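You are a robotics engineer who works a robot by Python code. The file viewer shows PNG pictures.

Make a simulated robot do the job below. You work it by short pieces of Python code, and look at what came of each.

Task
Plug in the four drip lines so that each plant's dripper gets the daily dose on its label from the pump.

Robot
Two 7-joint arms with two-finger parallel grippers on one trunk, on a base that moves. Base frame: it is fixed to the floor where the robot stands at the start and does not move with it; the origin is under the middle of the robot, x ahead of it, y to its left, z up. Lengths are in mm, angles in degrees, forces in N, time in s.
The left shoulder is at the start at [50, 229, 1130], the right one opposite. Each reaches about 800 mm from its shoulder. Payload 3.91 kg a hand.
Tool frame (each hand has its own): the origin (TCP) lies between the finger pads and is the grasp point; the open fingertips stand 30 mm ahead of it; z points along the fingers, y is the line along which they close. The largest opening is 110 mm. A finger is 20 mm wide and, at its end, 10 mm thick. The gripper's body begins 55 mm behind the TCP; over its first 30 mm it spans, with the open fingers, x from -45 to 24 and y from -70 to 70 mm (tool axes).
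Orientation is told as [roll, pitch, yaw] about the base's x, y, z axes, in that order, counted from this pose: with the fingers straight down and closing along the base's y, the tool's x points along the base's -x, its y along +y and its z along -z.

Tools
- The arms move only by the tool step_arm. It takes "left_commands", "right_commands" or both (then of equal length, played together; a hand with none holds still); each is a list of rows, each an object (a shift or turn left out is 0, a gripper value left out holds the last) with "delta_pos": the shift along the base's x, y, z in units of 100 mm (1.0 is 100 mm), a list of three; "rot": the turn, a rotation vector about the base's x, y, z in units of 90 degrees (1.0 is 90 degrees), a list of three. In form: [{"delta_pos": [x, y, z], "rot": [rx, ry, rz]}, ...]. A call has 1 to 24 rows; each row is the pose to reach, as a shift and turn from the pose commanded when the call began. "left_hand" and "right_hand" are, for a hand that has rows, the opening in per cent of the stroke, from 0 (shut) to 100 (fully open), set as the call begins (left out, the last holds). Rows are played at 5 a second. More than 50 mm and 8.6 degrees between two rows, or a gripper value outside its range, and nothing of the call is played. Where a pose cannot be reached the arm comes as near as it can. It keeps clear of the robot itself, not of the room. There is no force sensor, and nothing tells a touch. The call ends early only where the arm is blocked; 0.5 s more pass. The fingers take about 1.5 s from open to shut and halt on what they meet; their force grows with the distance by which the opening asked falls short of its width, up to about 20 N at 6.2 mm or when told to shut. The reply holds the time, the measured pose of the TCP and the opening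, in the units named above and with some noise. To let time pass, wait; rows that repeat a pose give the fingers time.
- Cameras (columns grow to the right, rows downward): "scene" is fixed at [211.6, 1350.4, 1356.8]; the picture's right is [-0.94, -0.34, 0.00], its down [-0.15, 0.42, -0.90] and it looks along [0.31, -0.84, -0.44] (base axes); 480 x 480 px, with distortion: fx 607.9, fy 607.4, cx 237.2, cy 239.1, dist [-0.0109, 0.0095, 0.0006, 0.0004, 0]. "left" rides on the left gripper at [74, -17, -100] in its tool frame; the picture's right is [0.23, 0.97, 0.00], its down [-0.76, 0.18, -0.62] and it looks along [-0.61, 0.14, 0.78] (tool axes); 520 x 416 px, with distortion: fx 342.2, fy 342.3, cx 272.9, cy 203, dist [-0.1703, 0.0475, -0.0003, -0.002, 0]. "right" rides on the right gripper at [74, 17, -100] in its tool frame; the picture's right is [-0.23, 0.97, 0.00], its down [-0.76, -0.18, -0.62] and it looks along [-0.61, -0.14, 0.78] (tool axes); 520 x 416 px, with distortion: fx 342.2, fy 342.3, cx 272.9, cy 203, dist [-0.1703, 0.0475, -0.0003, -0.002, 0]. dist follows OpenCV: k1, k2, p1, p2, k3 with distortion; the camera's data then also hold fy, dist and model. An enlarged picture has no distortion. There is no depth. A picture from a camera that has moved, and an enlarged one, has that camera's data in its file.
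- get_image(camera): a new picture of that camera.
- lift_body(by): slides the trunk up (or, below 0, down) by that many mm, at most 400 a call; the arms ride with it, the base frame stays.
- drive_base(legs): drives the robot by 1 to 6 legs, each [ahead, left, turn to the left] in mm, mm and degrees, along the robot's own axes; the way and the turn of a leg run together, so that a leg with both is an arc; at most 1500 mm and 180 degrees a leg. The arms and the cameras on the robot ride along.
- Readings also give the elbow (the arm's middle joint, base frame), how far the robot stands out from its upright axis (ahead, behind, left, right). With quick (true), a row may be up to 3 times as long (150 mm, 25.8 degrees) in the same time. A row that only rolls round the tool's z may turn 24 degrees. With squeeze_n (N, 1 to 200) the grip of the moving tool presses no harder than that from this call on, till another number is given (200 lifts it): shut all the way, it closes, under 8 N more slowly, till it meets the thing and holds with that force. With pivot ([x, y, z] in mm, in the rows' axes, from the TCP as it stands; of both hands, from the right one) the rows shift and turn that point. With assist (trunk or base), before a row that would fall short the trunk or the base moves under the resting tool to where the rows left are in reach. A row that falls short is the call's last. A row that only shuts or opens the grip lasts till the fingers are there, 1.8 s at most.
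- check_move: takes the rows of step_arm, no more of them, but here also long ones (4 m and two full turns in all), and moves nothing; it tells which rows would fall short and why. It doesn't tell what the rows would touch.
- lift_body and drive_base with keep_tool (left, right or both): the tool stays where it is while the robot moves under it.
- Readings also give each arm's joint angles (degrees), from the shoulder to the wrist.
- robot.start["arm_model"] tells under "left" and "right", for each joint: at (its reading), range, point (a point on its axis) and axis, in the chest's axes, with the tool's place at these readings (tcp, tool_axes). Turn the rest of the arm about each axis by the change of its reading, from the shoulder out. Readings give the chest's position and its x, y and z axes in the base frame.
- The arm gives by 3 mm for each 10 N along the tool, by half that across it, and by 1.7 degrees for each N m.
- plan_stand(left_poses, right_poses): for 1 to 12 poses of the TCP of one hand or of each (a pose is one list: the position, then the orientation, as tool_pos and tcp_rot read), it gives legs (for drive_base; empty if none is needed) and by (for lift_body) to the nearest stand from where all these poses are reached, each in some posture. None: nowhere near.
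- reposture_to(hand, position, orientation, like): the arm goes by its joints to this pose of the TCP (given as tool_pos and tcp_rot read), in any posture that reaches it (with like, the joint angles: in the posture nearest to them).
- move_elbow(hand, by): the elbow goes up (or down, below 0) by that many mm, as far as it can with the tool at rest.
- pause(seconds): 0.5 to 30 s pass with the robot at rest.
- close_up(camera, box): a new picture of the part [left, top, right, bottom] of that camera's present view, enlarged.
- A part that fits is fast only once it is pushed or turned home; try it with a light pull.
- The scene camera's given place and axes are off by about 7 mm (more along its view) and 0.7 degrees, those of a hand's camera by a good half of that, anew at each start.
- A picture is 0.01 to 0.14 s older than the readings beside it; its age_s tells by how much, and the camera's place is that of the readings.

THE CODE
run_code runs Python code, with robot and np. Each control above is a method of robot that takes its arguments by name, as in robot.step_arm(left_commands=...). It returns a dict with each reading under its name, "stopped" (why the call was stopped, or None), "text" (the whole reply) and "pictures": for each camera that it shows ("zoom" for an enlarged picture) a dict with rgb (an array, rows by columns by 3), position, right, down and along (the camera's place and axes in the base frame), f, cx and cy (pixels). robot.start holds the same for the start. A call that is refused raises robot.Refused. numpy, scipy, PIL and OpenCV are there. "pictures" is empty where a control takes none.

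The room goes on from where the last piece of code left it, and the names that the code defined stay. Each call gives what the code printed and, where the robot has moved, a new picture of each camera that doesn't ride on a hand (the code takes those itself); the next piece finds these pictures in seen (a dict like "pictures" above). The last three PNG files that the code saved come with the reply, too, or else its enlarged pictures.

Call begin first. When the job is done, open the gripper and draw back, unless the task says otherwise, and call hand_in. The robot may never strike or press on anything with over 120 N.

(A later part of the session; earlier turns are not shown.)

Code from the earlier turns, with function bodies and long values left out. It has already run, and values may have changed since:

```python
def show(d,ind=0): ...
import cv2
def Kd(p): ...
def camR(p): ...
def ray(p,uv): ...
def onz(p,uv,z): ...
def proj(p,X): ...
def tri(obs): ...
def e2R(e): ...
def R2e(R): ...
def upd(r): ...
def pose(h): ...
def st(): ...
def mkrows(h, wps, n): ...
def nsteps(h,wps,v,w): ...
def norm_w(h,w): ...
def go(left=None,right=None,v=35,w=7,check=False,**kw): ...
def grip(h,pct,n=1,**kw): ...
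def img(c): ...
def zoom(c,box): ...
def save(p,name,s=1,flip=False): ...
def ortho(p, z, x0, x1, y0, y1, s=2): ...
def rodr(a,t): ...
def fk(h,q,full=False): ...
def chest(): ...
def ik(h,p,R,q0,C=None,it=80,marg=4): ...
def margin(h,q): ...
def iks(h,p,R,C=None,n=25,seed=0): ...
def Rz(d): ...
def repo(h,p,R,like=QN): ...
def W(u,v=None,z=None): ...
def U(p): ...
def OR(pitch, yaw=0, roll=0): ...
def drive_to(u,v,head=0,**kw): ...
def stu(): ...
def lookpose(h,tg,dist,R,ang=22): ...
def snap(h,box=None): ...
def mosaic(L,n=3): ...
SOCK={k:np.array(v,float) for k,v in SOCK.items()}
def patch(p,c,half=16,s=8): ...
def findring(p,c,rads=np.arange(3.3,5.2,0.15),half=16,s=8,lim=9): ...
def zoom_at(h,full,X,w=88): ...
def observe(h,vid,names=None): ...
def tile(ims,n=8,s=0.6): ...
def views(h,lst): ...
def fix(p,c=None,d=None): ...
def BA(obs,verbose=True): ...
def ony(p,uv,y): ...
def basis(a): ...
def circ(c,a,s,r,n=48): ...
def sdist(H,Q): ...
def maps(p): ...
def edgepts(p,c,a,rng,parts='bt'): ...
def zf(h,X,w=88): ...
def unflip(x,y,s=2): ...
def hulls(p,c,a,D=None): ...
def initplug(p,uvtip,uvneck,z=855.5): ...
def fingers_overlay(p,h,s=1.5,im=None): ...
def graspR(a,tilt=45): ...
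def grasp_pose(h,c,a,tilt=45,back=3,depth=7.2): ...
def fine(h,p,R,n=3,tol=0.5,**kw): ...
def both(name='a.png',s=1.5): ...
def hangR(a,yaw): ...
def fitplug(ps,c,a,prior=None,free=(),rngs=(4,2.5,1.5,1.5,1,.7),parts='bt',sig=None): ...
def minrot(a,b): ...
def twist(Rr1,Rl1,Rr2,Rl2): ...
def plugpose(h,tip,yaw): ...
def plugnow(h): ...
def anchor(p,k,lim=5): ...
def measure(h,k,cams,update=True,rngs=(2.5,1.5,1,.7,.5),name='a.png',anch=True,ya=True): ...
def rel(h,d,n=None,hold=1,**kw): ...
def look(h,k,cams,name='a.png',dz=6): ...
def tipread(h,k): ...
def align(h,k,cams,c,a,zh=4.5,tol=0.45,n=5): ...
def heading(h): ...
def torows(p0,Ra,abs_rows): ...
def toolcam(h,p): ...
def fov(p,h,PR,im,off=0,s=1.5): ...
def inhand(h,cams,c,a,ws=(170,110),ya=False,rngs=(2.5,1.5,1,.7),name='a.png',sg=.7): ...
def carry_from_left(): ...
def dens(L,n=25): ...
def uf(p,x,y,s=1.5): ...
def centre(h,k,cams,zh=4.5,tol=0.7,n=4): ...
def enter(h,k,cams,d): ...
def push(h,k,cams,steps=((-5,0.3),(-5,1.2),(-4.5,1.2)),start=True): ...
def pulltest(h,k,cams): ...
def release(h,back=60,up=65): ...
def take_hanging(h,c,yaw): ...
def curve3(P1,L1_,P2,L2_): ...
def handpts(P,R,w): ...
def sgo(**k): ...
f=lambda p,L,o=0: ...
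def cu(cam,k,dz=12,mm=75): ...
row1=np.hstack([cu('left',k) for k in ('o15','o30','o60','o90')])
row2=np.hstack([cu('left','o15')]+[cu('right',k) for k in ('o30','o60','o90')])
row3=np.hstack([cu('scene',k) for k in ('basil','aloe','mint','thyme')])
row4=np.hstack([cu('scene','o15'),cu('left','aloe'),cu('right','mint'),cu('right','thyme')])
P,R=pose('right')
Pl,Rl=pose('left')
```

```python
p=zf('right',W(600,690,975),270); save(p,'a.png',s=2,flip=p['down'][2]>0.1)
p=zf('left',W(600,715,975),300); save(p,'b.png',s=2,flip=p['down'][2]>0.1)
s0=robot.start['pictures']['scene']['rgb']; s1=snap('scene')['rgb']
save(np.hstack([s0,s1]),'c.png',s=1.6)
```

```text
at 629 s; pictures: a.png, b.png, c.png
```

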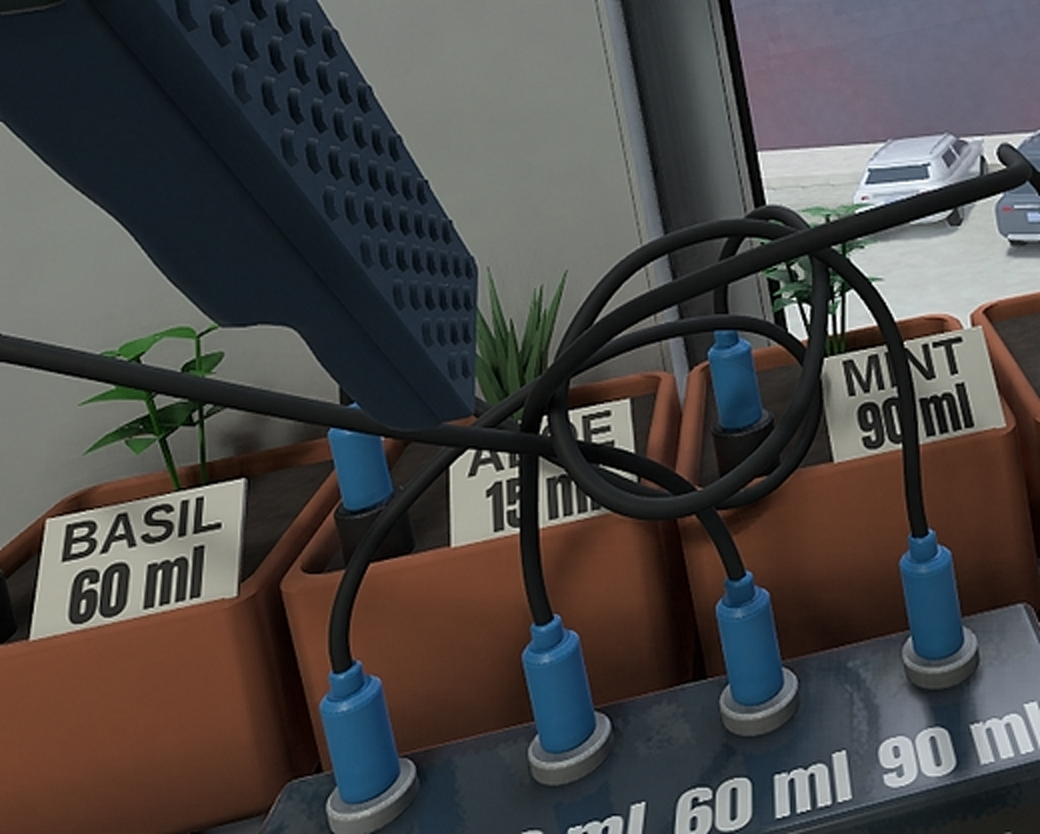

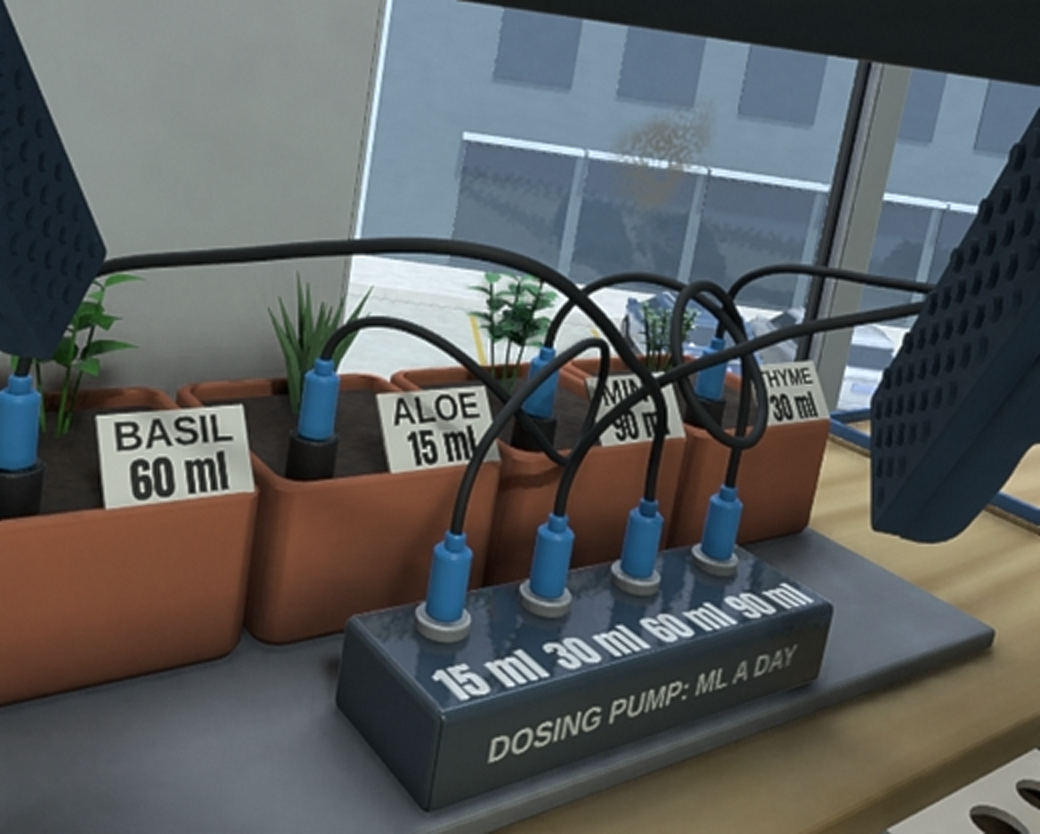

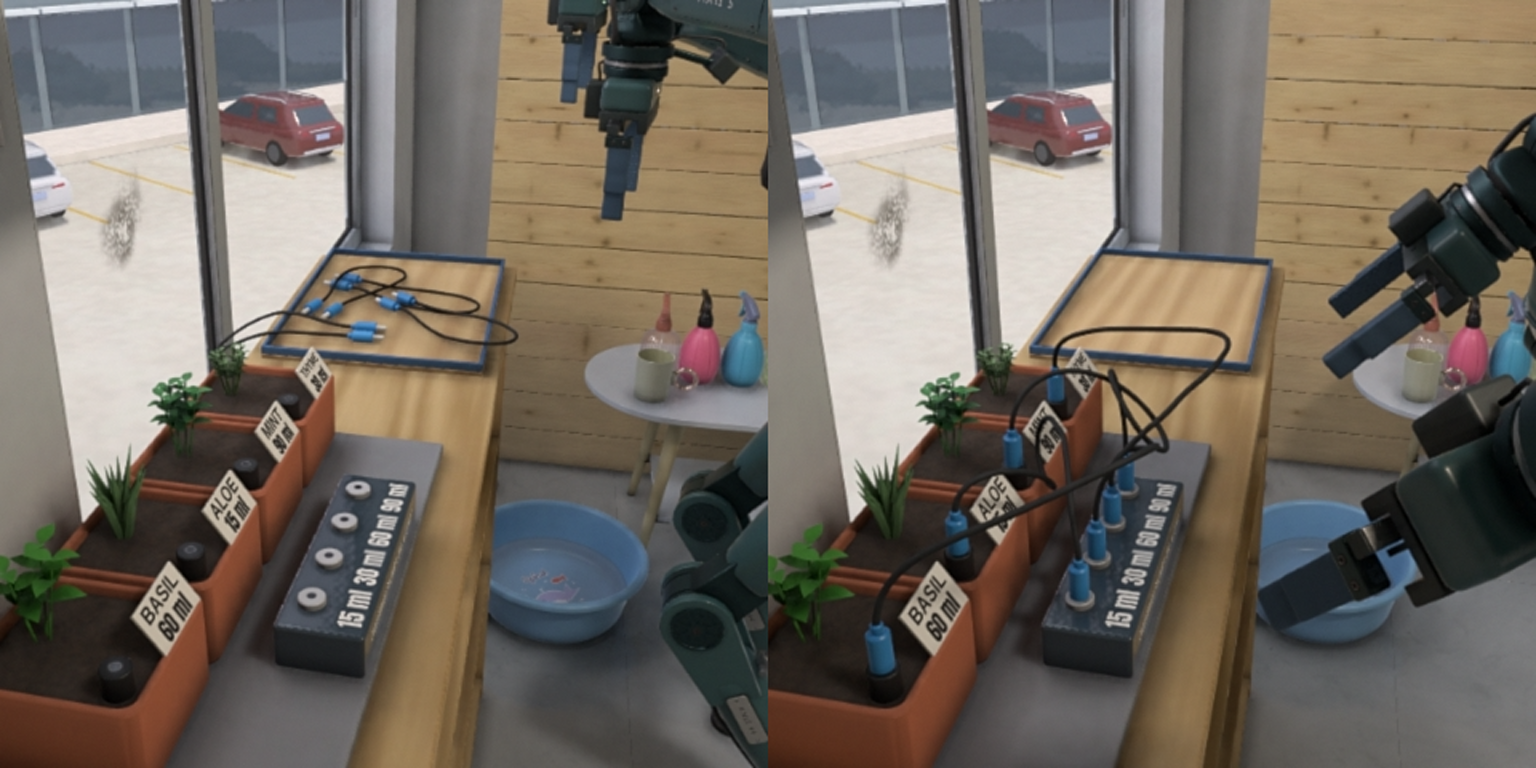

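Request:
hand_in()

```text
Handed in.
```

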